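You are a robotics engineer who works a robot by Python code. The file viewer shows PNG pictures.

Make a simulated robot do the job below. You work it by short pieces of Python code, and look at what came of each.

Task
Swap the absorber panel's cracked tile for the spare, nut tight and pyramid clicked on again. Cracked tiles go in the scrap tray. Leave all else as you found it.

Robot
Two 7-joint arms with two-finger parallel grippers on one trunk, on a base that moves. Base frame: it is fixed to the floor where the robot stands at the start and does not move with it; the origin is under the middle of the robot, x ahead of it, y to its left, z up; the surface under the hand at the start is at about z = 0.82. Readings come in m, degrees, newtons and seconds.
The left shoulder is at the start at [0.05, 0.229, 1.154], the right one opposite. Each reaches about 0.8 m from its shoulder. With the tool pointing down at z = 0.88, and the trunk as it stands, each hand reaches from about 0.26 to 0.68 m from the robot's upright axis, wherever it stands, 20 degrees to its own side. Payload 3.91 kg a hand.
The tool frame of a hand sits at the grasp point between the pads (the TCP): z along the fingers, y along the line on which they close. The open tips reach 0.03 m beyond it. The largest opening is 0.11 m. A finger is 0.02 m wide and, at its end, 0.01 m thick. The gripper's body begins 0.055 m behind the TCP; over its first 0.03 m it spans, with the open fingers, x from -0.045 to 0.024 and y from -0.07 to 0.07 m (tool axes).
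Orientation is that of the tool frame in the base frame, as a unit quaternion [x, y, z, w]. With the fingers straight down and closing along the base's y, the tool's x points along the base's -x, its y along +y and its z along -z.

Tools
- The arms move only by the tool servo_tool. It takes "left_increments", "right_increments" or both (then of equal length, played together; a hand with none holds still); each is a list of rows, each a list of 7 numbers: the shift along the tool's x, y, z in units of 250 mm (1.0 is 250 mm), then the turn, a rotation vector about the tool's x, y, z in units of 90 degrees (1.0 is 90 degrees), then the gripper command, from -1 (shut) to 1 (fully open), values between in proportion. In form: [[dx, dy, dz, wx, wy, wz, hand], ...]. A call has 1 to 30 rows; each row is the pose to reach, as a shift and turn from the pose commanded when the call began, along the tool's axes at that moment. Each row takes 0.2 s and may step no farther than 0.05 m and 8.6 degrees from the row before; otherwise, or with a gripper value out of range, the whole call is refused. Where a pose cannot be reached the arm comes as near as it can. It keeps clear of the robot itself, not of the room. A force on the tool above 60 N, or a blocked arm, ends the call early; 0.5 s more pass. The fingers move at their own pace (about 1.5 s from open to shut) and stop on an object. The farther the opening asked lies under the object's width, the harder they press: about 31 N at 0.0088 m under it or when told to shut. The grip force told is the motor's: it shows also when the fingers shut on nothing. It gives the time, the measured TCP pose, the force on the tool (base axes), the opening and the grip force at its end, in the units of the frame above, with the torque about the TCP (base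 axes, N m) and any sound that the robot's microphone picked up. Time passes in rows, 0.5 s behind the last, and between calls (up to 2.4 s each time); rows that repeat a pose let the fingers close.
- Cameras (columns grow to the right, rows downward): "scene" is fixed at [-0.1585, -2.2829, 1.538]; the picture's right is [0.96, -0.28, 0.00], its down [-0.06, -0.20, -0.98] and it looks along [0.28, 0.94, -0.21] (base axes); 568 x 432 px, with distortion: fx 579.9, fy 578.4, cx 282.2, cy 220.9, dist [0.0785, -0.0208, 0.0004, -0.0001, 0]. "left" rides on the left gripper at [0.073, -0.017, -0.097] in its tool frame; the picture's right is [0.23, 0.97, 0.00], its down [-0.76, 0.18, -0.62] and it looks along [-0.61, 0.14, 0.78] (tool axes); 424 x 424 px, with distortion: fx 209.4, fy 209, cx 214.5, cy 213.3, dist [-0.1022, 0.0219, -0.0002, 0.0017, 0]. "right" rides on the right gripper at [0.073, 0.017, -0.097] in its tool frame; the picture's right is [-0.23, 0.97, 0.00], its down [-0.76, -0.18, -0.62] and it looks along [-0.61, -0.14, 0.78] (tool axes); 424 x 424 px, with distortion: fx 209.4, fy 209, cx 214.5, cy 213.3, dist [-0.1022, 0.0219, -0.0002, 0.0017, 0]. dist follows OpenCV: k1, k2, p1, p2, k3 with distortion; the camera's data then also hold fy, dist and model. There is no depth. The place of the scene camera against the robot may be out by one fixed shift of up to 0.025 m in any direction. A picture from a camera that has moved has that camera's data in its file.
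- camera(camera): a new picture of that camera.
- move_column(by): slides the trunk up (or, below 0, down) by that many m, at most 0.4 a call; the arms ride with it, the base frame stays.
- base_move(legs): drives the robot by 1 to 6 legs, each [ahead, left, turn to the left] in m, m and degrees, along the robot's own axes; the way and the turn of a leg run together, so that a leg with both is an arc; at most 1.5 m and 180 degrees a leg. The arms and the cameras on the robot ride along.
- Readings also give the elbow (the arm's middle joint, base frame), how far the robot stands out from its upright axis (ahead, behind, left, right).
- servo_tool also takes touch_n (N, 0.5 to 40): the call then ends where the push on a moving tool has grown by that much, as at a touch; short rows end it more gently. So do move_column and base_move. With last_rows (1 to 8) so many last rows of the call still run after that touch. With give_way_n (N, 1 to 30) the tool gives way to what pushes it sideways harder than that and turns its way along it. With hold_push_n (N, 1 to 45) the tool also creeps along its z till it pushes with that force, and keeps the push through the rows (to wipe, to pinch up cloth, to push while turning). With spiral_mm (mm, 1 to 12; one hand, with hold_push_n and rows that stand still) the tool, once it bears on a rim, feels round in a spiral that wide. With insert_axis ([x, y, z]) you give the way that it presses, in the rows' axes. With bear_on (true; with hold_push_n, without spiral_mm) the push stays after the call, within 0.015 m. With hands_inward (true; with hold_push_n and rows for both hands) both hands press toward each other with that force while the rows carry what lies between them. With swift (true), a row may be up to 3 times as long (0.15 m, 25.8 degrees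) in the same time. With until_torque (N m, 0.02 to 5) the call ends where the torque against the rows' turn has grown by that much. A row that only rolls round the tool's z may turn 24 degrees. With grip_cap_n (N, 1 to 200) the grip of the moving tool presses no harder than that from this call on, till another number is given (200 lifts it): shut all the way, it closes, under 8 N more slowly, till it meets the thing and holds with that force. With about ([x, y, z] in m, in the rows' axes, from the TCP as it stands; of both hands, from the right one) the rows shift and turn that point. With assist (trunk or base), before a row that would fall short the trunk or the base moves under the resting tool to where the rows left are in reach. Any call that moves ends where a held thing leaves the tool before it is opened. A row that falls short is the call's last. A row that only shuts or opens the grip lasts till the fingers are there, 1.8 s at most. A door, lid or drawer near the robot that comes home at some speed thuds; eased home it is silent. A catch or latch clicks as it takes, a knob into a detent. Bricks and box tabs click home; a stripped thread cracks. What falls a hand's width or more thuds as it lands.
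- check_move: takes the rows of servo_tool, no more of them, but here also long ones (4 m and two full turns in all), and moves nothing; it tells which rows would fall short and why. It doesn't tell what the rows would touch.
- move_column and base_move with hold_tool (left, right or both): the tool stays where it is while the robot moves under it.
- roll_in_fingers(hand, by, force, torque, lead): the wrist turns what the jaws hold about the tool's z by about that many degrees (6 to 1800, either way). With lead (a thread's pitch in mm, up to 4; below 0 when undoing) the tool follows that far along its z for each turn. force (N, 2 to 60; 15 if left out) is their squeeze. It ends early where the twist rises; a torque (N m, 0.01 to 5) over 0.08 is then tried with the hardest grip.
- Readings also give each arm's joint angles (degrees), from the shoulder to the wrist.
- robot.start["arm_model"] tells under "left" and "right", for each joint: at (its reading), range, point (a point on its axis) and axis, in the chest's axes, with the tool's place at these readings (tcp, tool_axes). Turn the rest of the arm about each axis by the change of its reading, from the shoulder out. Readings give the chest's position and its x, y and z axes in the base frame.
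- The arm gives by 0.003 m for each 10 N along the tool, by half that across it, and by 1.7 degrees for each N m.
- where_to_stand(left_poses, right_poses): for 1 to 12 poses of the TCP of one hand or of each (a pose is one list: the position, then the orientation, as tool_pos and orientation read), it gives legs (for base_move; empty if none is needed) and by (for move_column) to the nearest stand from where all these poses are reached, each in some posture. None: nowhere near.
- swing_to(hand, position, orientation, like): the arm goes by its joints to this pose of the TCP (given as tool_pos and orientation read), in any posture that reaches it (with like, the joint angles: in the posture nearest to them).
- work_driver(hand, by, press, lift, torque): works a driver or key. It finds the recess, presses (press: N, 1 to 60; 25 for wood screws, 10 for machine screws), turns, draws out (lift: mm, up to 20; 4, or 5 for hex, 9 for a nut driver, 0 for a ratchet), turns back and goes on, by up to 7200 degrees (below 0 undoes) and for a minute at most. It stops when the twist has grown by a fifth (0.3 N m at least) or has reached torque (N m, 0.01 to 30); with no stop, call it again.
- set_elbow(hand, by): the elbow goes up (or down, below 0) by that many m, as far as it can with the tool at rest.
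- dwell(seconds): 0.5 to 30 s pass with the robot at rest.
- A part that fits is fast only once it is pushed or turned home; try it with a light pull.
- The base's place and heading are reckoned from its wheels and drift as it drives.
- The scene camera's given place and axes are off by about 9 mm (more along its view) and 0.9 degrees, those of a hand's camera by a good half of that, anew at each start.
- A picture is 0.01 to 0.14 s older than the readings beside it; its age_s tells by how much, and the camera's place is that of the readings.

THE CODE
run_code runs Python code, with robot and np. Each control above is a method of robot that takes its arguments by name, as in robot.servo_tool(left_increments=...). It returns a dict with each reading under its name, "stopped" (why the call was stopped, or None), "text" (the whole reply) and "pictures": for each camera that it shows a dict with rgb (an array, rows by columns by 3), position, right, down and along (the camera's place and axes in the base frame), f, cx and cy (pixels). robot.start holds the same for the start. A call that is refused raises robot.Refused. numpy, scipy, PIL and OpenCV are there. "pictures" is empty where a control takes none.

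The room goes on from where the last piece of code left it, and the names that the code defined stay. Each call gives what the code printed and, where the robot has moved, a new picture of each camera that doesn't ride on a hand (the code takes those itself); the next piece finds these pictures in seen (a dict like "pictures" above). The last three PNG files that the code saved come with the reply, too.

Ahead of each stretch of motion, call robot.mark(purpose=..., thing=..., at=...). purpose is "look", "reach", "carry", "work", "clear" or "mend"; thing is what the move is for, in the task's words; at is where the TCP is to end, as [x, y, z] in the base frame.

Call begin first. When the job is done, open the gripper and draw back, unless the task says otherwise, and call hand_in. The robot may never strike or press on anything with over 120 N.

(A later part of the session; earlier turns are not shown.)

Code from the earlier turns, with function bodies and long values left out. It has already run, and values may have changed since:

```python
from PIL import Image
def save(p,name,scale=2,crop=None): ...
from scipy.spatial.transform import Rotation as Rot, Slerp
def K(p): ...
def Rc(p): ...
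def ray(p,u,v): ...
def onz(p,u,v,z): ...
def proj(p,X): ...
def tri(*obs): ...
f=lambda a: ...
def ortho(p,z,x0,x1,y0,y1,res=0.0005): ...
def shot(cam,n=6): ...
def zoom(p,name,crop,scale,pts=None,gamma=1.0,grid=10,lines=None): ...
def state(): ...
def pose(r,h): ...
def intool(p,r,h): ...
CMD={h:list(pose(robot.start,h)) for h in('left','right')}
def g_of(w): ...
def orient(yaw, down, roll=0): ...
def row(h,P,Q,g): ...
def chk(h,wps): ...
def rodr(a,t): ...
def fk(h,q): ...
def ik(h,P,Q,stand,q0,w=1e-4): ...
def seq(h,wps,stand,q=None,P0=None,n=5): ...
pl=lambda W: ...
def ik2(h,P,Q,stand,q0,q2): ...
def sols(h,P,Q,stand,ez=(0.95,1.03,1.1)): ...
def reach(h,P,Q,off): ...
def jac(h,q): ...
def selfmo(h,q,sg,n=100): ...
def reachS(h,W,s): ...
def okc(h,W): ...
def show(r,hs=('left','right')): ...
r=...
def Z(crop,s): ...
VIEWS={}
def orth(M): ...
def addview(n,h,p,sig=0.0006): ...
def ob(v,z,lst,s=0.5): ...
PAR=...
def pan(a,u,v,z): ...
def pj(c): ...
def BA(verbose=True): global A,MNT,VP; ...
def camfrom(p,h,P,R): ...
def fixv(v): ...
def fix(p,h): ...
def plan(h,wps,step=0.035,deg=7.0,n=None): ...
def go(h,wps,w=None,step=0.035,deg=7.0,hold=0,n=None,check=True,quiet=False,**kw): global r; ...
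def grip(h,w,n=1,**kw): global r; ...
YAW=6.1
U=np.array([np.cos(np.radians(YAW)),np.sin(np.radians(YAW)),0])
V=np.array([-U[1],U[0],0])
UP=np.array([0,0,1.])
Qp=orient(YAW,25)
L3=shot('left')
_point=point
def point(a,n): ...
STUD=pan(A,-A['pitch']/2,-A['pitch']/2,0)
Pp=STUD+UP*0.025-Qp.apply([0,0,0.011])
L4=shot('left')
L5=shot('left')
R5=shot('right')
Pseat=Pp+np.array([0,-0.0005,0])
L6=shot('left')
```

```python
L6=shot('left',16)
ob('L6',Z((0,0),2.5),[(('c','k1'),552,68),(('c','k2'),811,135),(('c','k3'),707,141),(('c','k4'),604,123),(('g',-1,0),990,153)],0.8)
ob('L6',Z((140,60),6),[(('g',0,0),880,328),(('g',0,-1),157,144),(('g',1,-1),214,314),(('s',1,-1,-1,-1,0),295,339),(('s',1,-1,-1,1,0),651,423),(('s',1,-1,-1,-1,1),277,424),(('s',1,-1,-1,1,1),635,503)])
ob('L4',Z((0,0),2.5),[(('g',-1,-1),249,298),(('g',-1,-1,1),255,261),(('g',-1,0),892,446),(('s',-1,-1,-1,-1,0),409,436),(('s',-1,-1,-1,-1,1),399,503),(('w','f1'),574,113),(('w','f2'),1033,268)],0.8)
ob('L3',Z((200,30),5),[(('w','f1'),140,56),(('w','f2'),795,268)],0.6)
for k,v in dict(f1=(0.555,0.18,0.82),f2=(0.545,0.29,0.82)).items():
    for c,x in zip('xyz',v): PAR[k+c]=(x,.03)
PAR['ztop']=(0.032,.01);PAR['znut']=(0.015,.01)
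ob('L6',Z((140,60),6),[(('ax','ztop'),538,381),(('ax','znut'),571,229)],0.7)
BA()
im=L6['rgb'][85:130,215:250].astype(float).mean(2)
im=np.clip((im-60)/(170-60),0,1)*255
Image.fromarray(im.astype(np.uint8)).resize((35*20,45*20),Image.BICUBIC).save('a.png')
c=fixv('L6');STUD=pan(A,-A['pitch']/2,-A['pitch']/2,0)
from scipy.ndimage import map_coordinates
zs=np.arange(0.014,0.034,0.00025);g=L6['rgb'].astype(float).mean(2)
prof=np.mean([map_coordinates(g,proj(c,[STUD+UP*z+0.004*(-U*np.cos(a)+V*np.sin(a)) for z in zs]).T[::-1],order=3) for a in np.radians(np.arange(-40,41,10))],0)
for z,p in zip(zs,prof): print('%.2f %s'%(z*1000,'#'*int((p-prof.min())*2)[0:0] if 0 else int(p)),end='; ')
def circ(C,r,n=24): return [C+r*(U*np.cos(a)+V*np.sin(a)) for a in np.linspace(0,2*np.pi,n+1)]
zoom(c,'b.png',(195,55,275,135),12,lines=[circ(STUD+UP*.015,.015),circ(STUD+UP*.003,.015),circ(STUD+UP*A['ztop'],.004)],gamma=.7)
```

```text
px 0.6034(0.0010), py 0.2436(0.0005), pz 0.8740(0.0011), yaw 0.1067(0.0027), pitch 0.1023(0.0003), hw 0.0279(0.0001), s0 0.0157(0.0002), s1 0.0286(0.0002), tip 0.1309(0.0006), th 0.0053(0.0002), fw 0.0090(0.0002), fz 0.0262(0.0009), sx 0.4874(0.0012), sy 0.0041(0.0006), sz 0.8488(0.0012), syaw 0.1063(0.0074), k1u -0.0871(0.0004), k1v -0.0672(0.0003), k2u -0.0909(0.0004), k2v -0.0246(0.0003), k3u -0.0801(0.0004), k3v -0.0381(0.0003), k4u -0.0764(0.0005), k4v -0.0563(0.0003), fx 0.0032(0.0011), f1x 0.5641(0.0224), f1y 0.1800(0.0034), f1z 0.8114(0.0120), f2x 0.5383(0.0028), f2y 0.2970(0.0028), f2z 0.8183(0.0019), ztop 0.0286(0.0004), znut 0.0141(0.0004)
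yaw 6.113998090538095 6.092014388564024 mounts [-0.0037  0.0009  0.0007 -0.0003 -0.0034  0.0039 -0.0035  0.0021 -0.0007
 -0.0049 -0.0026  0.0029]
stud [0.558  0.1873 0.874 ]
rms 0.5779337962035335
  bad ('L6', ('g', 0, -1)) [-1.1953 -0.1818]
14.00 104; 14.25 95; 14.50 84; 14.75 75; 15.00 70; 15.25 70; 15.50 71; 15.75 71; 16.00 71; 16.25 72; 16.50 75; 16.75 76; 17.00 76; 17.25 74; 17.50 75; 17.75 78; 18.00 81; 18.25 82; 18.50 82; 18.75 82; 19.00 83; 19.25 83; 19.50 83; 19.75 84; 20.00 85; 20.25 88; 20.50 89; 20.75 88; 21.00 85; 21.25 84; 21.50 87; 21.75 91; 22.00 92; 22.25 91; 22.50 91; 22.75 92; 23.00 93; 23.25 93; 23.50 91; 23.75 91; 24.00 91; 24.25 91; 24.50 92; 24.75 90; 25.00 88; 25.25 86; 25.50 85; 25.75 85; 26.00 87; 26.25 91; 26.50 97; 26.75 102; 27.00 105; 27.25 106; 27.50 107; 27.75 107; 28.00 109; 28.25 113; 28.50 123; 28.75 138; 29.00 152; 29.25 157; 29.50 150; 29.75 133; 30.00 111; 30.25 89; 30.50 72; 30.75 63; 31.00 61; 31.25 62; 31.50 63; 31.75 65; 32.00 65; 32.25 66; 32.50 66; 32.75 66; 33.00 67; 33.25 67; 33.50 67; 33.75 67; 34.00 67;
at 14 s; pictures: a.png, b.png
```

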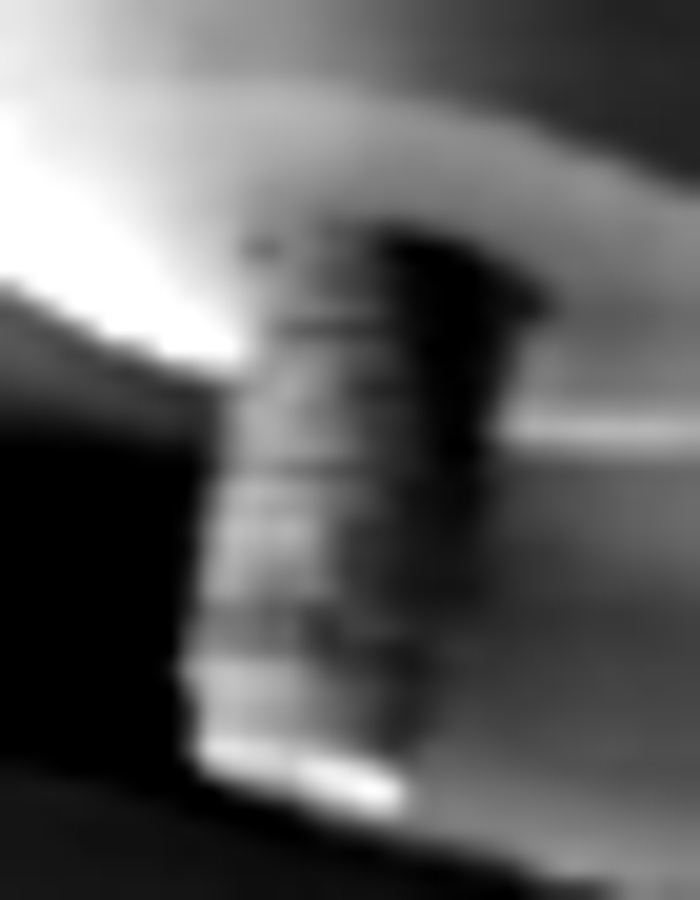

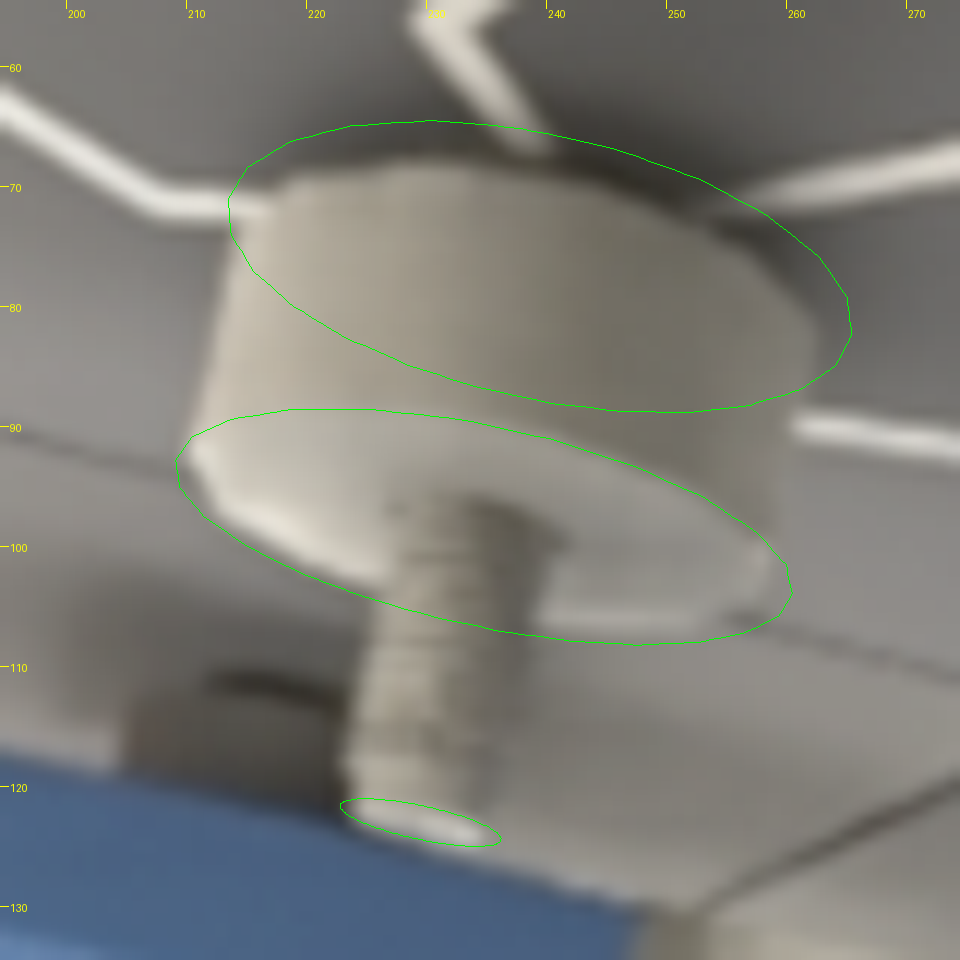

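```python
stand=np.array([-0.001,0.161,1.154,0])
q0=np.array(r['right_joint angles']);print(q0)
for P,Q in[((0.555,0.185,0.97),orient(6,90)),((0.555,0.185,0.97),orient(36,90)),((0.52,0.14,0.98),orient(6,75))]:
  for ez in(1.05,1.1,1.15,1.2):
    q,e,pts=ik2('right',P,Q,stand,np.array([85,8,-80,65,78,-95,52.]),ez)
    path=np.array([fk('right',q0+(q-q0)*t)[0]+stand[:3] for t in np.linspace(0,1,11)])
    d=path[-1]-path[0];d/=np.linalg.norm(d);dev=np.linalg.norm(np.cross(path-path[0],d),axis=1).max()
    print(P,q.round(),round(e,4),pts[3].round(2),dev.round(3))
print(path.round(3))
for yaw in(6,21,36,51):
    print(yaw);sols('right',(0.5,0.17,0.875),orient(yaw,10,-90),stand,ez=(1.0,1.2))
```

```text
[  89.1   43.2  -69.5  104.2  -85.6  109.4 -118.3]
(0.555, 0.185, 0.97) [  70.  -11.  -42.   52.   38. -112.   37.] 0.0001 [0.34 0.   1.06] 0.356
(0.555, 0.185, 0.97) [  78.   -4.  -63.   52.   63. -103.   44.] 0.0 [ 0.35 -0.03  1.1 ] 0.32
(0.555, 0.185, 0.97) [ 89.  -1. -87.  52.  87. -92.  47.] 0.0 [ 0.36 -0.04  1.15] 0.286
(0.555, 0.185, 0.97) [ 100.   -3. -109.   52.  110.  -81.   45.] 0.0 [ 0.35 -0.04  1.2 ] 0.255
(0.555, 0.185, 0.97) [  71.   -9.  -46.   52.   44. -110.    9.] 0.0005 [ 0.34 -0.01  1.07] 0.348
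(0.555, 0.185, 0.97) [  78.   -4.  -63.   52.   63. -103.   14.] 0.0 [ 0.35 -0.03  1.1 ] 0.32
(0.555, 0.185, 0.97) [ 89.  -1. -87.  52.  87. -92.  17.] 0.0 [ 0.36 -0.04  1.15] 0.286
(0.555, 0.185, 0.97) [ 100.   -3. -109.   52.  110.  -81.   15.] 0.0 [ 0.35 -0.04  1.2 ] 0.255
(0.52, 0.14, 0.98) [  68.   11.  -59.   87.   52. -106.   55.] 0.0 [ 0.34 -0.11  1.05] 0.305
(0.52, 0.14, 0.98) [ 79.  15. -73.  87.  65. -96.  61.] 0.0 [ 0.35 -0.13  1.1 ] 0.29
(0.52, 0.14, 0.98) [ 89.  17. -87.  87.  75. -86.  64.] 0.0 [ 0.35 -0.14  1.15] 0.279
(0.52, 0.14, 0.98) [  99.   16. -101.   87.   86.  -76.   66.] 0.0 [ 0.35 -0.14  1.2 ] 0.271
[[ 0.44  -0.027  1.068]
 [ 0.419  0.061  1.076]
 [ 0.401  0.137  1.111]
 [ 0.404  0.194  1.162]
 [ 0.434  0.231  1.208]
 [ 0.487  0.248  1.229]
 [ 0.546  0.249  1.214]
 [ 0.59   0.236  1.164]
 [ 0.602  0.211  1.094]
 [ 0.577  0.178  1.026]
 [ 0.52   0.14   0.98 ]]
6
    [ -6 -20 -24 100 -53 -25 -59] [0.04 0.05 0.87]
    [ 28  14 -68 100 -44 -65 -13] [ 0.2  -0.13  0.89]
    [ 47  18 -90 100 -34 -77   3] [ 0.27 -0.14  0.95]
    [ -6 -20 -24 100 -53 -25 -59] [0.04 0.05 0.87]
    [ -6 -20 -24 100 127  25 121] [0.04 0.05 0.87]
    [ 54  17 -98 100 -29 -81   9] [ 0.29 -0.14  0.97]
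21
    [ 51  26 -93 104 -34 -60   6] [ 0.27 -0.19  0.97]
    [ 37  25 -76 104 -36 -53  -8] [ 0.23 -0.18  0.92]
    [  59   25 -102  104  149   64 -167] [ 0.29 -0.18  1.  ]
    [  -7  -20  -16  104    5  -24 -116] [0.03 0.04 0.86]
    [  74   20 -120  104  -25  -72   27] [ 0.33 -0.16  1.06]
    [ 33  24 -72 104 143  51 169] [ 0.21 -0.18  0.91]
    [ 35  24 -75 104 -37 -52  -9] [ 0.22 -0.18  0.92]
    [  -7  -20  -16  104    5  -24 -116] [0.03 0.04 0.86]
36
    [ 44  32 -82 104 -35 -35  -1] [ 0.24 -0.22  0.96]
    [ 52  32 -92 104 -37 -40   8] [ 0.26 -0.22  0.99]
    [   5    6  -29  104 -161   26   79] [ 0.1  -0.09  0.85]
    [ 37  31 -73 104 149  32 169] [ 0.22 -0.21  0.94]
    [  59   32 -100  104  -38  -43   15] [ 0.28 -0.22  1.01]
    [   5    6  -29  104 -161   26   79] [ 0.1  -0.09  0.85]
    [  83   21 -131  104  -35  -58   41] [ 0.34 -0.17  1.11]
    [  91   13 -143  104  -32  -65   52] [ 0.35 -0.13  1.14]
51
    [ 54  36 -91 100 -50 -18  21] [ 0.26 -0.23  1.  ]
    [  31   31  -61  100 -161   10  113] [ 0.2  -0.21  0.92]
    [ 42  35 -75 100 153  11 169] [ 0.23 -0.23  0.96]
    [ 42  35 -75 100 153  11 169] [ 0.23 -0.23  0.96]
    [  89   22 -138  100  -55  -47   60] [ 0.34 -0.17  1.13]
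    [  79   29 -124  100  -58  -37   50] [ 0.32 -0.21  1.09]
    [  72   33 -114  100  -58  -30   43] [ 0.3  -0.22  1.06]
    [  31   31  -61  100 -161   10  114] [ 0.2  -0.21  0.93]
at 14 s; pictures: none, as the robot has not moved
```

```python
from scipy.optimize import minimize
Pn0,Qn=STUD+UP*0.10,orient(YAW+55,90)
q1,e,pts=ik2('right',Pn0,Qn,stand,np.array([85,8,-80,65,78,-95,0.]),1.16);print(q1.round(1),e)
def path2(qm,n=6):
    qs=[q0+(qm-q0)*t for t in np.linspace(0,1,n)]+[qm+(q1-qm)*t for t in np.linspace(0,1,n)[1:]]
    return qs,np.array([fk('right',q)[0]+stand[:3] for q in qs])
def cost(x):
    qm=np.r_[x[:5],x[6],x[5]];qs,p=path2(qm)
    return np.linalg.norm(np.diff(p,axis=0),axis=1).sum()+3e-5*(((qm-q0)**2).sum()+((qm-q1)**2).sum())
m=(q0+q1)/2
s=minimize(cost,np.r_[m[:5],m[6],m[5]],method='Powell');x=s.x;qm=np.r_[x[:5],x[6],x[5]]
qs,p=path2(qm)
for q,pp in zip(qs,p): print(q.round(),pp.round(3),fk('right',q)[1][:,2].round(2),(fk('right',q)[2][3]+stand[:3]).round(2))
Lpark=(np.array([0.44,0.325,0.96]),orient(-20,25))
chk('left',[(Pseat+UP*0.047-U*0.075,orient(0,25)),Lpark])
```

```text
[ 91.1  -2.  -89.9  50.1  90.8 -90.7  -9. ] 9.899494563832588e-08
[  89.   43.  -70.  104.  -86.  109. -118.] [ 0.44  -0.027  1.068] [ 0.  0. -1.] [ 0.29 -0.27  1.16]
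[  86.   41.  -73.  100.  -68.   89. -107.] [0.424 0.057 1.044] [-0.21  0.4  -0.89] [ 0.29 -0.26  1.14]
[ 82.  39. -77.  97. -50.  70. -96.] [0.423 0.128 1.05 ] [-0.31  0.74 -0.61] [ 0.3  -0.25  1.12]
[ 78.  37. -81.  93. -33.  50. -85.] [0.457 0.173 1.061] [-0.19  0.94 -0.28] [ 0.3  -0.24  1.1 ]
[ 75.  35. -85.  89. -15.  30. -75.] [0.52  0.188 1.046] [ 0.11  0.99 -0.08] [ 0.31 -0.23  1.09]
[ 71.  33. -89.  85.   2.  10. -64.] [0.585 0.172 0.986] [ 0.46  0.88 -0.12] [ 0.31 -0.22  1.07]
[ 75.  26. -89.  78.  20. -10. -53.] [0.656 0.166 0.991] [ 0.7   0.67 -0.23] [ 0.33 -0.19  1.08]
[ 79.  19. -89.  71.  38. -30. -42.] [0.688 0.158 0.978] [ 0.78  0.44 -0.45] [ 0.34 -0.15  1.1 ]
[ 83.  12. -89.  64.  55. -51. -31.] [0.678 0.157 0.96 ] [ 0.66  0.24 -0.72] [ 0.35 -0.11  1.12]
[ 87.   5. -90.  57.  73. -71. -20.] [0.63  0.168 0.955] [ 0.37  0.1  -0.92] [ 0.36 -0.07  1.14]
[ 91.  -2. -90.  50.  91. -91.  -9.] [0.558 0.187 0.974] [-0.  0. -1.] [ 0.36 -0.04  1.16]
every row is in reach
at 14 s; pictures: scene
```

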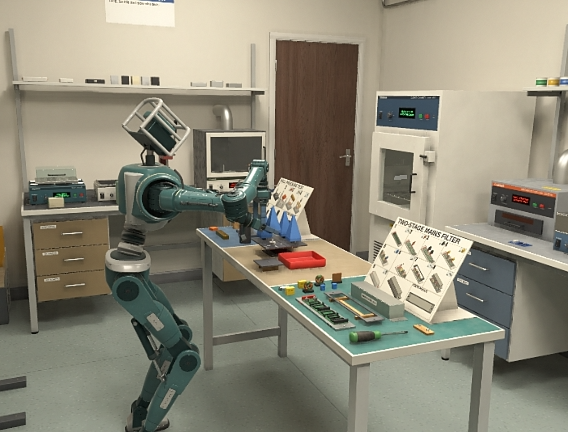

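```python
def path1(qm,n=9):
    qs=[q0+(qm-q0)*t for t in np.linspace(0,1,n)];return qs,np.array([fk('right',q)[0]+stand[:3] for q in qs])
def mk(x): return np.r_[x[:4],60,-35,x[4]]
def cost(x):
    qm=mk(x);qs,p=path1(qm)
    return np.linalg.norm(np.diff(p,axis=0),axis=1).sum()+np.linalg.norm(p[-1]-Pn0)+2e-5*(((qm-q0)**2).sum()+((qm-q1)**2).sum())+50*(np.clip(1.07-p[1:,2],0,1)**2).sum()+30*(np.clip(p[:,1]-0.15,0,1)**2).sum()+30*(np.clip(p[:,0]-0.55,0,1)**2).sum()
s=minimize(cost,np.r_[m[:4],-30],method='Powell');qm=mk(s.x)
qs,p=path1(qm)
for q,pp in zip(qs,p): print(q.round(),pp.round(3),fk('right',q)[1][:,2].round(2),fk('right',q)[1][:,0].round(2),(fk('right',q)[2][3]+stand[:3]).round(2))
seq('right',[(Pn0+np.array([0,-0.015,0.06]),orient(YAW+55,75)),(Pn0,Qn)],stand,q=qm,n=10)
```

```text
[  89.   43.  -70.  104.  -86.  109. -118.] [ 0.44  -0.027  1.068] [ 0.  0. -1.] [-1.  0. -0.] [ 0.29 -0.27  1.16]
[  88.   43.  -71.  105.  -67.   91. -111.] [0.409 0.048 1.072] [-0.16  0.38 -0.91] [-0.98  0.03  0.19] [ 0.29 -0.27  1.15]
[  88.   44.  -73.  105.  -49.   73. -105.] [0.384 0.11  1.108] [-0.3   0.7  -0.65] [-0.89  0.05  0.46] [ 0.29 -0.27  1.15]
[ 87.  44. -74. 106. -31.  55. -98.] [0.382 0.15  1.162] [-0.3   0.91 -0.3 ] [-0.67  0.02  0.74] [ 0.29 -0.27  1.15]
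[ 86.  44. -76. 107. -13.  37. -91.] [0.412 0.168 1.209] [-0.14  0.99  0.02] [-0.31 -0.07  0.95] [ 0.28 -0.27  1.14]
[ 86.  45. -78. 107.   5.  19. -84.] [0.464 0.166 1.227] [0.14 0.97 0.19] [ 0.11 -0.21  0.97] [ 0.28 -0.27  1.14]
[ 85.  45. -79. 108.  24.   1. -77.] [0.519 0.151 1.205] [0.44 0.89 0.14] [ 0.49 -0.37  0.79] [ 0.28 -0.27  1.14]
[ 84.  45. -81. 109.  42. -17. -70.] [0.553 0.13  1.145] [ 0.63  0.77 -0.1 ] [ 0.72 -0.53  0.44] [ 0.28 -0.27  1.13]
[ 84.  45. -83. 109.  60. -35. -64.] [0.547 0.107 1.065] [ 0.61  0.65 -0.45] [ 0.75 -0.66  0.06] [ 0.28 -0.28  1.13]
[0.558 0.172 1.034] [ 90  11 -78  68  87 -87  -4] err 0.000 0.000 elbow [ 0.36 -0.11  1.16]
[0.558 0.187 0.974] [ 89  -2 -84  50  85 -93  -9] err 0.000 0.000 elbow [ 0.36 -0.04  1.15]
at 14 s; pictures: none, as the robot has not moved
```

```python
fl=lambda a:[float(x) for x in a]
robot.mark(purpose='carry',thing='pyramid (held aside)',at=fl(Lpark[0]))
go('left',[(Pseat+UP*0.048-U*0.08+V*0.02,orient(0,25)),Lpark])
robot.mark(purpose='reach',thing='nut',at=fl(STUD+UP*0.032))
p,Rm,_=fk('right',qm);Pm,Qm=p+stand[:3],Rot.from_matrix(Rm)
r=robot.swing_to(hand='right',position=fl(Pm),orientation=fl(Qm.as_quat()),like=fl(qm));CMD['right']=[Pm,Qm];show(r)
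go('right',[(Pn0+np.array([-0.005,-0.02,0.05]),orient(YAW+55,78)),(STUD+UP*0.08,Qn)],w=0.044)
R7=shot('right');L7=shot('left');addview('R7','right',R7);addview('L7','left',L7)
zoom(R7,'a.png',(0,0,424,300),2.5,grid=20,gamma=0.7);zoom(L7,'b.png',(0,0,424,300),2.5,grid=20,gamma=0.7)
```

```text
t 16.2 stopped None {"left joints allow a turn about the tool's z of": [290.0, -180.0], 'robot x, y, heading': [0.0049, 0.1645, -0.0], 'chest position': [-0.0012, 0.1609, 1.1542]}
  left [0.4377 0.3236 0.9588] dP [-0.0023 -0.0014 -0.0012] dR [ 0.1 -0.1 -0.1] F [-0.1, 0.5, -0.1] T [-0.02, 0.0, -0.03] open 0.0551 gf 30.8 q [71.6, 65.3, -99.2, 138.5, -2.1, -55.0, 85.8]
t 20.1 stopped None {'robot x, y, heading': [0.0049, 0.1645, -0.0], 'chest position': [-0.0011, 0.1608, 1.154]}
  left [0.4381 0.324  0.9589] dP [-0.0019 -0.001  -0.0011] dR [ 0.1 -0.1  0. ] F [0.9, -0.9, -0.2] T [0.03, 0.0, -0.02] open 0.0551 gf 30.8 q [71.7, 65.2, -99.2, 138.5, -2.0, -55.2, 85.8]
  right [0.5473 0.108  1.0648] dP [ 0.0003  0.0009 -0.0001] dR [ 0.2 -0.1  0. ] F [0.7, -0.5, 0.0] T [0.02, 0.01, -0.03] open 0.11 gf 0.0 q [82.2, 45.4, -81.1, 109.6, 59.5, -35.6, -64.1]
t 24.2 stopped None {"right joints allow a turn about the tool's z of": [180.0, -160.0], 'robot x, y, heading': [0.0049, 0.1645, -0.0], 'chest position': [0.0005, 0.161, 1.1546]}
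  right [0.5565 0.1867 0.9546] dP [-0.0015 -0.0006  0.0006] dR [-0.  -0.2  0.1] F [-0.4, -0.5, 0.7] T [0.0, -0.02, 0.0] open 0.0439 gf 0.0 q [85.7, -2.1, -83.2, 50.8, 82.1, -92.6, -8.9]
at 24 s; pictures: scene, a.png, b.png
```

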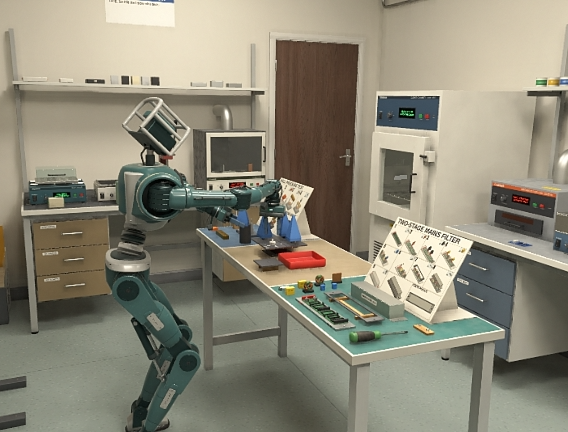

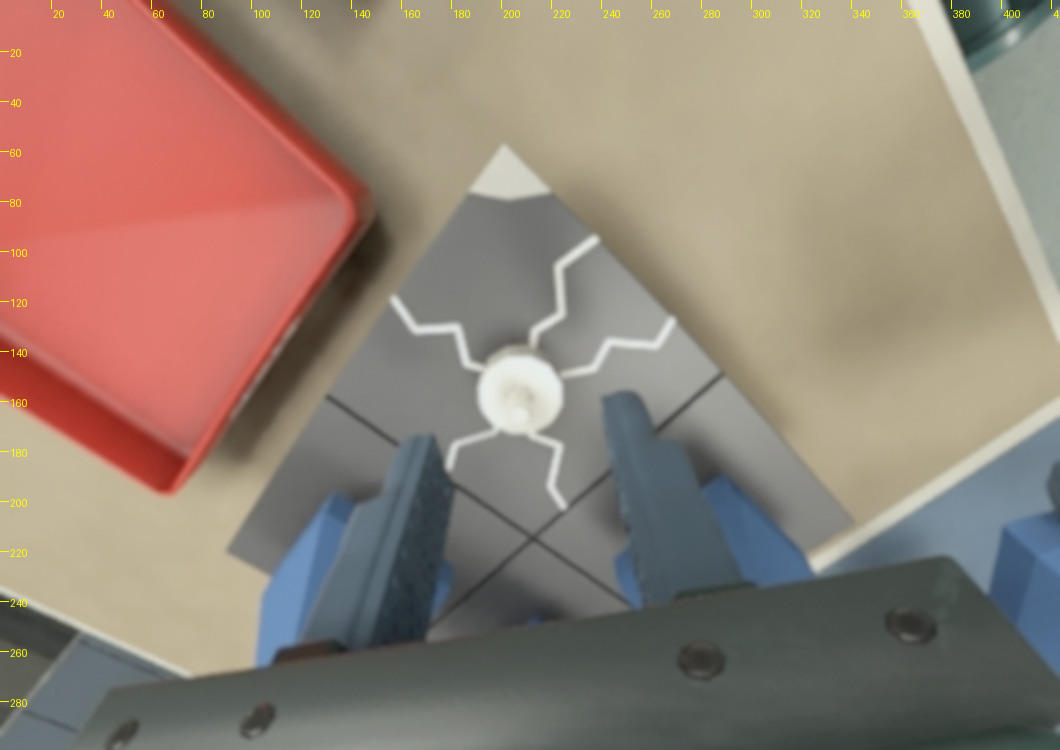

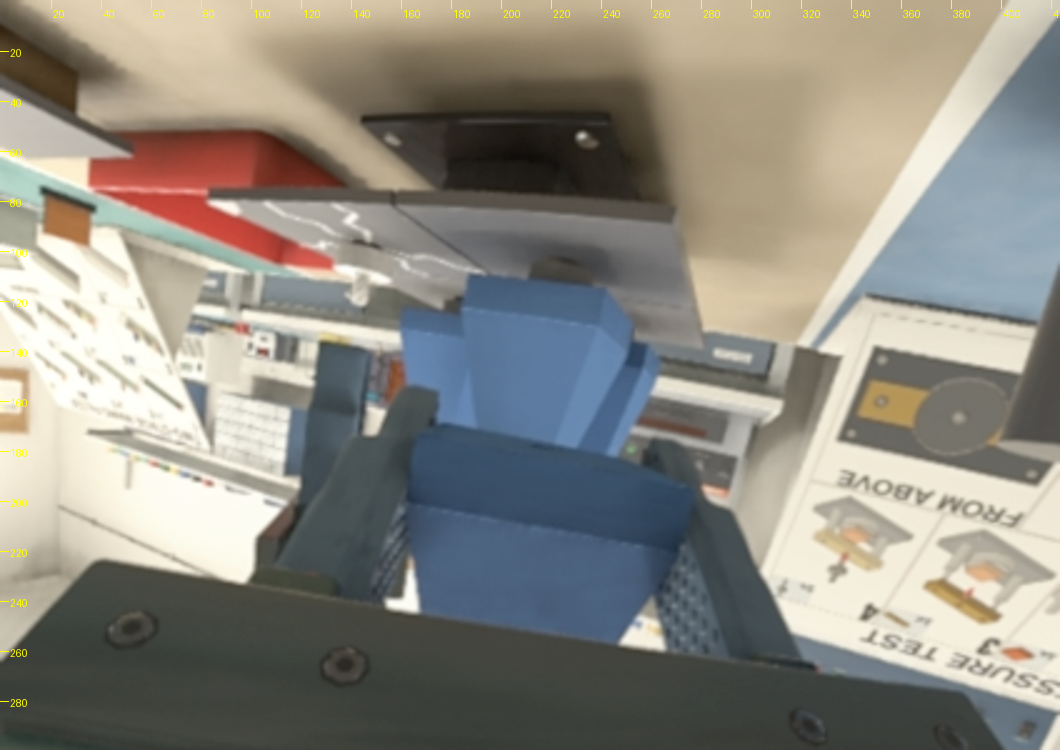

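```python
zoom(R7,'a.png',(120,45,300,225),6,gamma=1);zoom(L7,'b.png',(70,35,290,175),5,gamma=0.8)
```

```text
at 24 s; pictures: a.png, b.png
```

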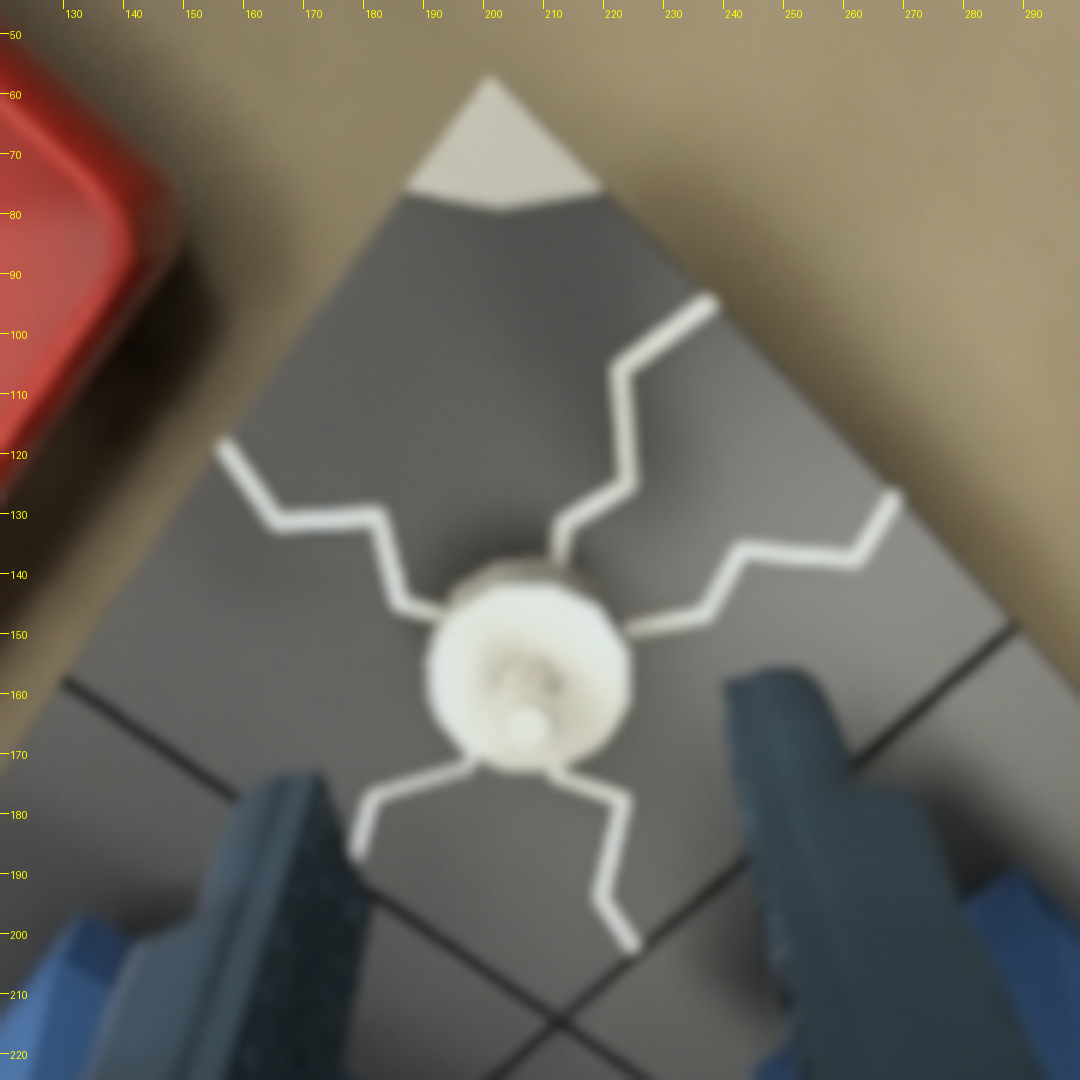

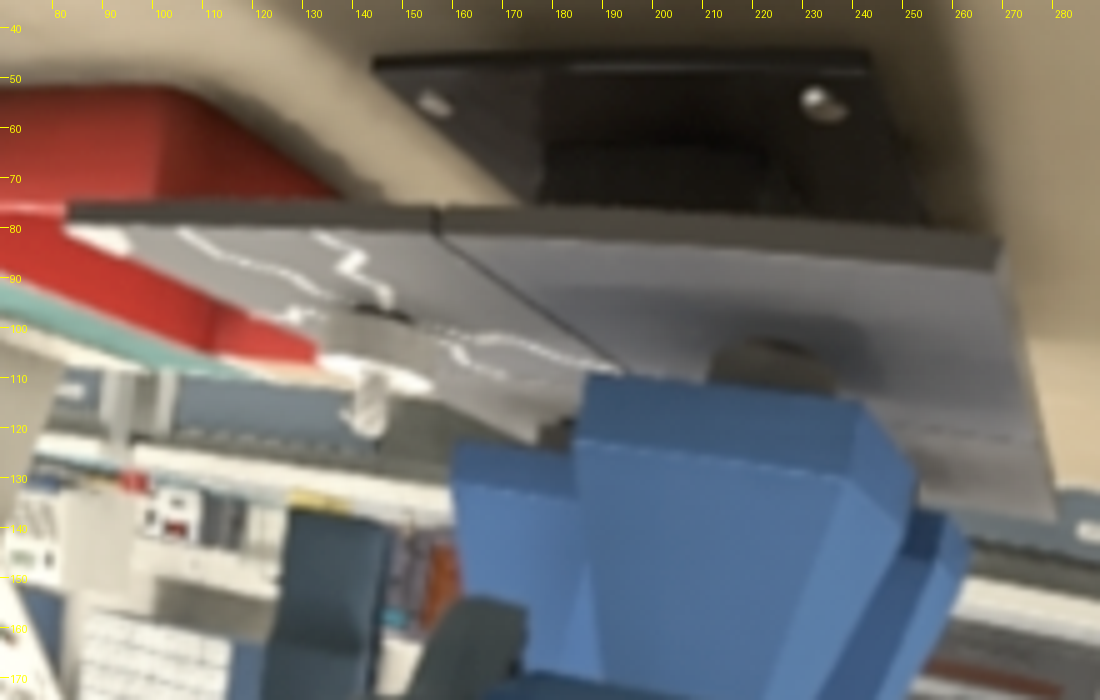

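```python
ob('R7',Z((120,45),6),[(('g',-1,-1),490,70),(('g',0,-1),62,681),(('g',-1,0),1020,625),(('g',0,0),558,1023),(('c','k1'),620,369),(('c','k2'),858,561),(('c','k3'),742,550),(('c','k4'),629,487),(('ax','znut'),529,680),(('ax','ztop'),526,727)])
ob('R7',Z((0,0),2.5),[(('g',1,-1),226,551),(('g',-1,1),855,521)],0.8)
ob('L7',Z((70,35),5),[(('g',-1,-1),60,227),(('g',-1,0),436,236),(('g',-1,1),996,272),(('g',1,1),1057,519),(('g',-1,1,1),1002,238),(('w','f1'),373,58),(('w','f2'),871,50),(('ax','znut'),375,373),(('ax','ztop'),367,432),(('s',-1,1,-1,-1,0),586,374),(('s',-1,1,-1,1,0),862,401)],0.6)
ob('L7',Z((0,0),2.5),[(('sp',1,1),131,157)],0.8)
ob('right',Z((120,45),6),[(('f',1,.022),723,682),(('f',1,-.022),321,771)],0.8)
BA()
STUD=pan(A,-A['pitch']/2,-A['pitch']/2,0)
def fing(P,R,w,z0=0.03):
    out=[]
    for s in(1,-1):
        for y in(w/2,w/2+0.008): out.append([P+R@np.array([x,s*y,z]) for x,z in[(-.01,-0.02),(-.01,z0),(.01,z0),(.01,-0.02)]])
    return out
zoom(fixv('L7'),'b.png',(105,85,175,185),10,gamma=0.6,lines=fing(*VP['R7'],0.044)+[[STUD,STUD+UP*0.08]])
print(VP['R7'][0],VIEWS['R7']['P'])
```

```text
px 0.6047(0.0006), py 0.2434(0.0004), pz 0.8748(0.0008), yaw 0.1056(0.0021), pitch 0.1022(0.0003), hw 0.0279(0.0001), s0 0.0157(0.0002), s1 0.0286(0.0002), tip 0.1309(0.0006), th 0.0053(0.0002), fw 0.0091(0.0002), fz 0.0267(0.0008), sx 0.4887(0.0008), sy 0.0042(0.0006), sz 0.8496(0.0009), syaw 0.1072(0.0071), k1u -0.0871(0.0003), k1v -0.0672(0.0002), k2u -0.0910(0.0003), k2v -0.0246(0.0002), k3u -0.0805(0.0003), k3v -0.0381(0.0002), k4u -0.0766(0.0003), k4v -0.0562(0.0002), fx 0.0019(0.0007), f1x 0.5524(0.0012), f1y 0.1780(0.0005), f1z 0.8192(0.0010), f2x 0.5395(0.0009), f2y 0.2969(0.0006), f2z 0.8193(0.0010), ztop 0.0284(0.0004), znut 0.0140(0.0004)
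yaw 6.047809337613375 6.139323683113949 mounts [-0.0049  0.0011  0.0013  0.0005 -0.0046  0.0048 -0.0045  0.0016 -0.0002
 -0.0066 -0.0056  0.0016]
stud [0.5593 0.1872 0.8748]
rms 0.5817998945806955
  bad ('L6', ('g', 0, -1)) [-1.2485 -0.1519]
[0.5574 0.1879 0.954 ] [0.5575 0.1875 0.9539]
at 24 s; pictures: b.png
```

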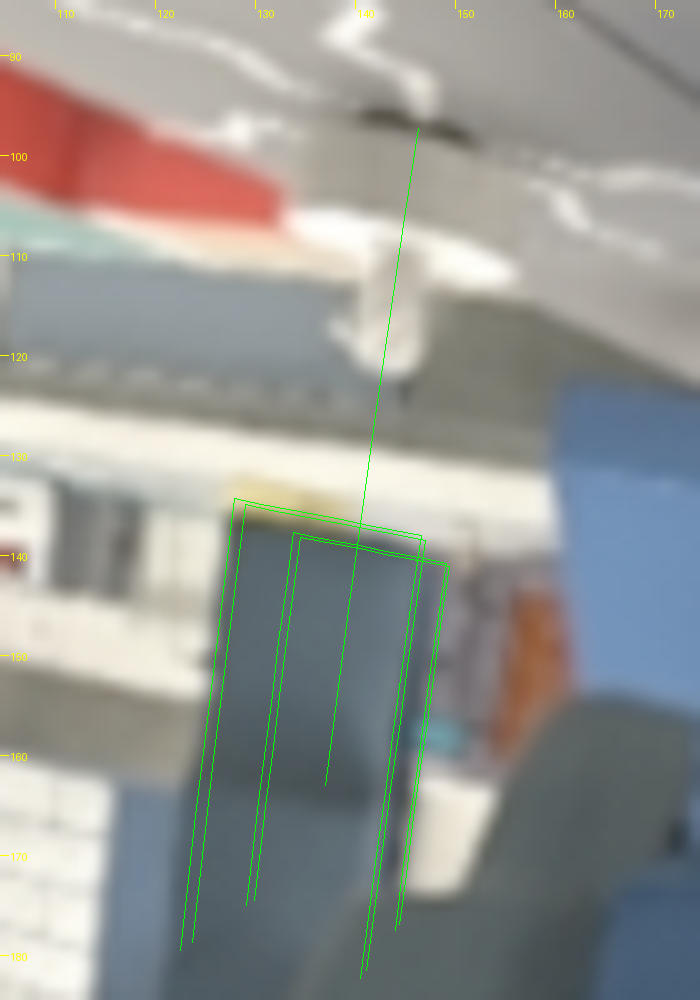

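```python
Pn=STUD+UP*0.032
go('right',[(Pn,Qn)],step=0.015)
R8=shot('right');L8=shot('left');addview('R8','right',R8)
def tl(p,h): return camfrom(p,h,np.zeros(3),np.eye(3))
def tcirc(z,r,c=(0,0)): return [[c[0]+r*np.cos(a),c[1]+r*np.sin(a),z] for a in np.linspace(0,2*np.pi,25)]
zoom(tl(R8,'right'),'a.png',(140,120,280,240),7,lines=[tcirc(0.018,.014),tcirc(0.0035,.003)]);zoom(fixv('L7')|{'rgb':L8['rgb']},'b.png',(105,70,185,150),10,gamma=0.6)
```

```text
t 25.6 stopped None {"right joints allow a turn about the tool's z of": [180.0, -160.0], 'robot x, y, heading': [0.0049, 0.1645, -0.0], 'chest position': [0.0006, 0.161, 1.1546]}
  right [0.5584 0.1872 0.9067] dP [-0.0009 -0.     -0.0001] dR [-0.  -0.2  0.1] F [0.2, 0.1, 0.9] T [0.05, 0.01, -0.02] open 0.0439 gf 0.2 q [81.0, -2.9, -84.6, 48.6, 79.2, -88.4, -10.0]
at 26 s; pictures: scene, a.png, b.png
```

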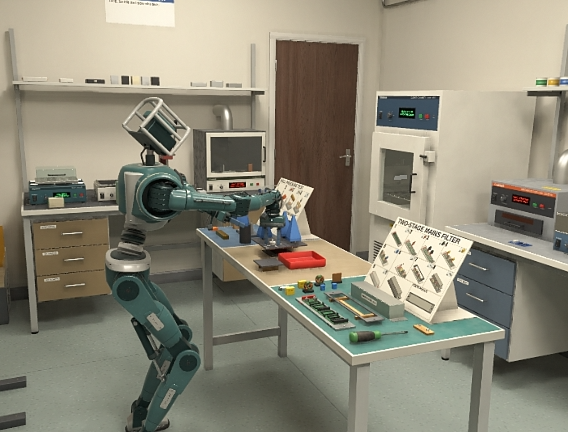

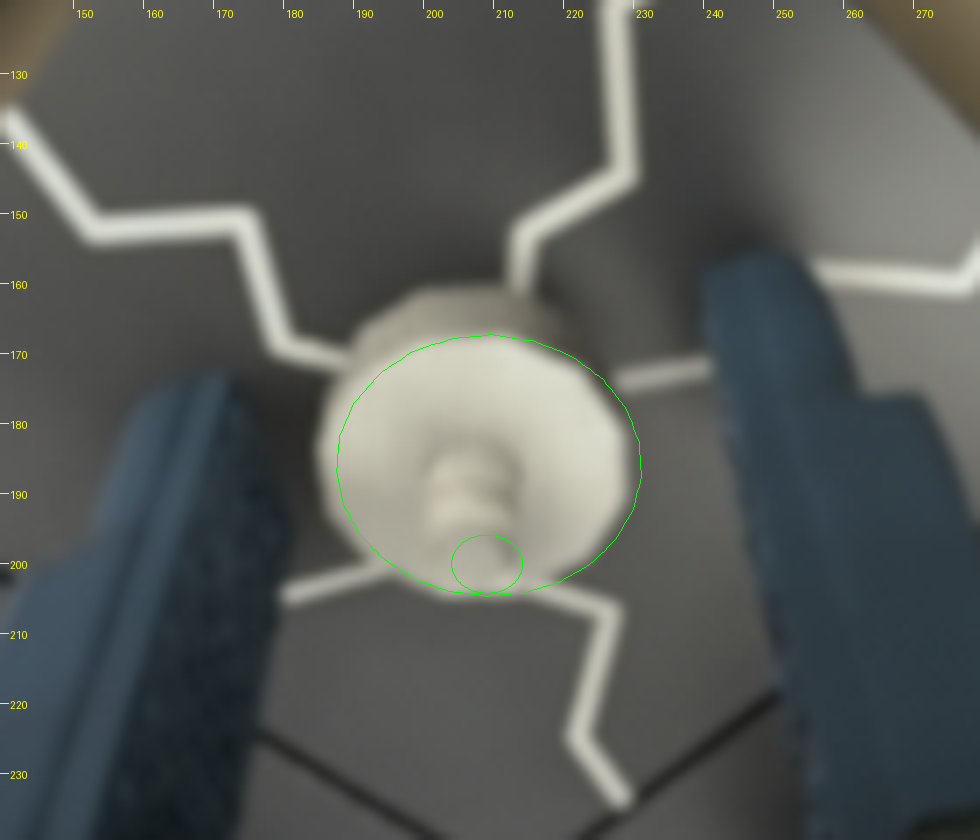

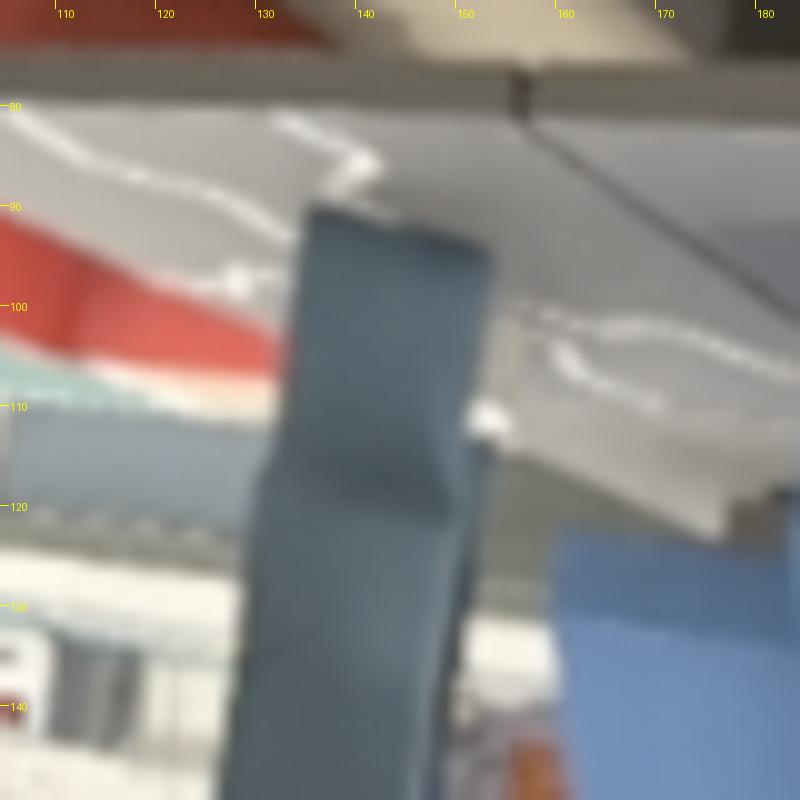

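```python
Pn=Pn+np.array([0.0011,-0.0005,0])
go('right',[(Pn,Qn)],w=0.036,n=1)
R9=shot('right');addview('R9','right',R9)
robot.mark(purpose='work',thing='nut (undo)',at=fl(Pn))
r=robot.roll_in_fingers(hand='right',by=-90,force=25,torque=1.0,lead=-1.25);show(r,('right',));print(r['text'][:400])
R10=shot('right');L10=shot('left');addview('R10','right',R10)
zoom(tl(R9,'right'),'c.png',(140,120,280,240),7,lines=[tcirc(0.018,.014),tcirc(0.0035,.003)])
zoom(tl(R10,'right'),'a.png',(140,120,280,240),7,lines=[tcirc(0.018,.014),tcirc(0.0035,.003)]);zoom(fixv('L7')|{'rgb':L10['rgb']},'b.png',(105,70,185,150),10,gamma=0.6)
```

```text
t 26.4 stopped None {"right joints allow a turn about the tool's z of": [180.0, -160.0], 'robot x, y, heading': [0.0049, 0.1645, -0.0], 'chest position': [0.0006, 0.161, 1.1546]}
  right [0.5595 0.1869 0.9071] dP [-0.0009  0.0002  0.0003] dR [-0.1  0.1  0.1] F [0.8, -0.1, -0.4] T [-0.04, -0.02, 0.03] open 0.036 gf 0.0 q [81.0, -3.0, -84.5, 48.2, 79.4, -88.5, -10.4]
t 30.5 stopped None {'robot x, y, heading': [0.0049, 0.1645, -0.0], 'chest position': [0.0003, 0.1609, 1.1536], 'fingers rolled': -90.0, 'strokes': 2}
  right [0.5595 0.1873 0.9077] dP [-0.0009  0.0006  0.0009] dR [-0.  -0.  90.1] F [-0.7, -0.4, -0.2] T [0.01, 0.0, 0.01] open 0.0416 gf 0.0 q [77.3, -3.6, -75.5, 48.3, 70.3, -92.6, -101.4]
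clock: 30.5
left_tool_pos: [0.438, 0.324, 0.9591]
left_orientation: [0.147, 0.829, -0.092, 0.532]
left_force: [0.8, -0.1, -0.3]
left_mean force: [0.27, -0.1, -0.25]
left_torque: [0.02, 0.0, 0.0]
left_opening: 0.0551
left_finger_force: 30.7
left_joint angles: [71.7, 65.2, -99.2, 138.5, -1.9, -55.2, 85.8]
left_elbow: [0.1909, 0.6612, 1.1044]
right_tool_pos: [0.5595, 0.1873, 0.9077]
right_orientation
at 30 s; pictures: scene, c.png, a.png, b.png
```

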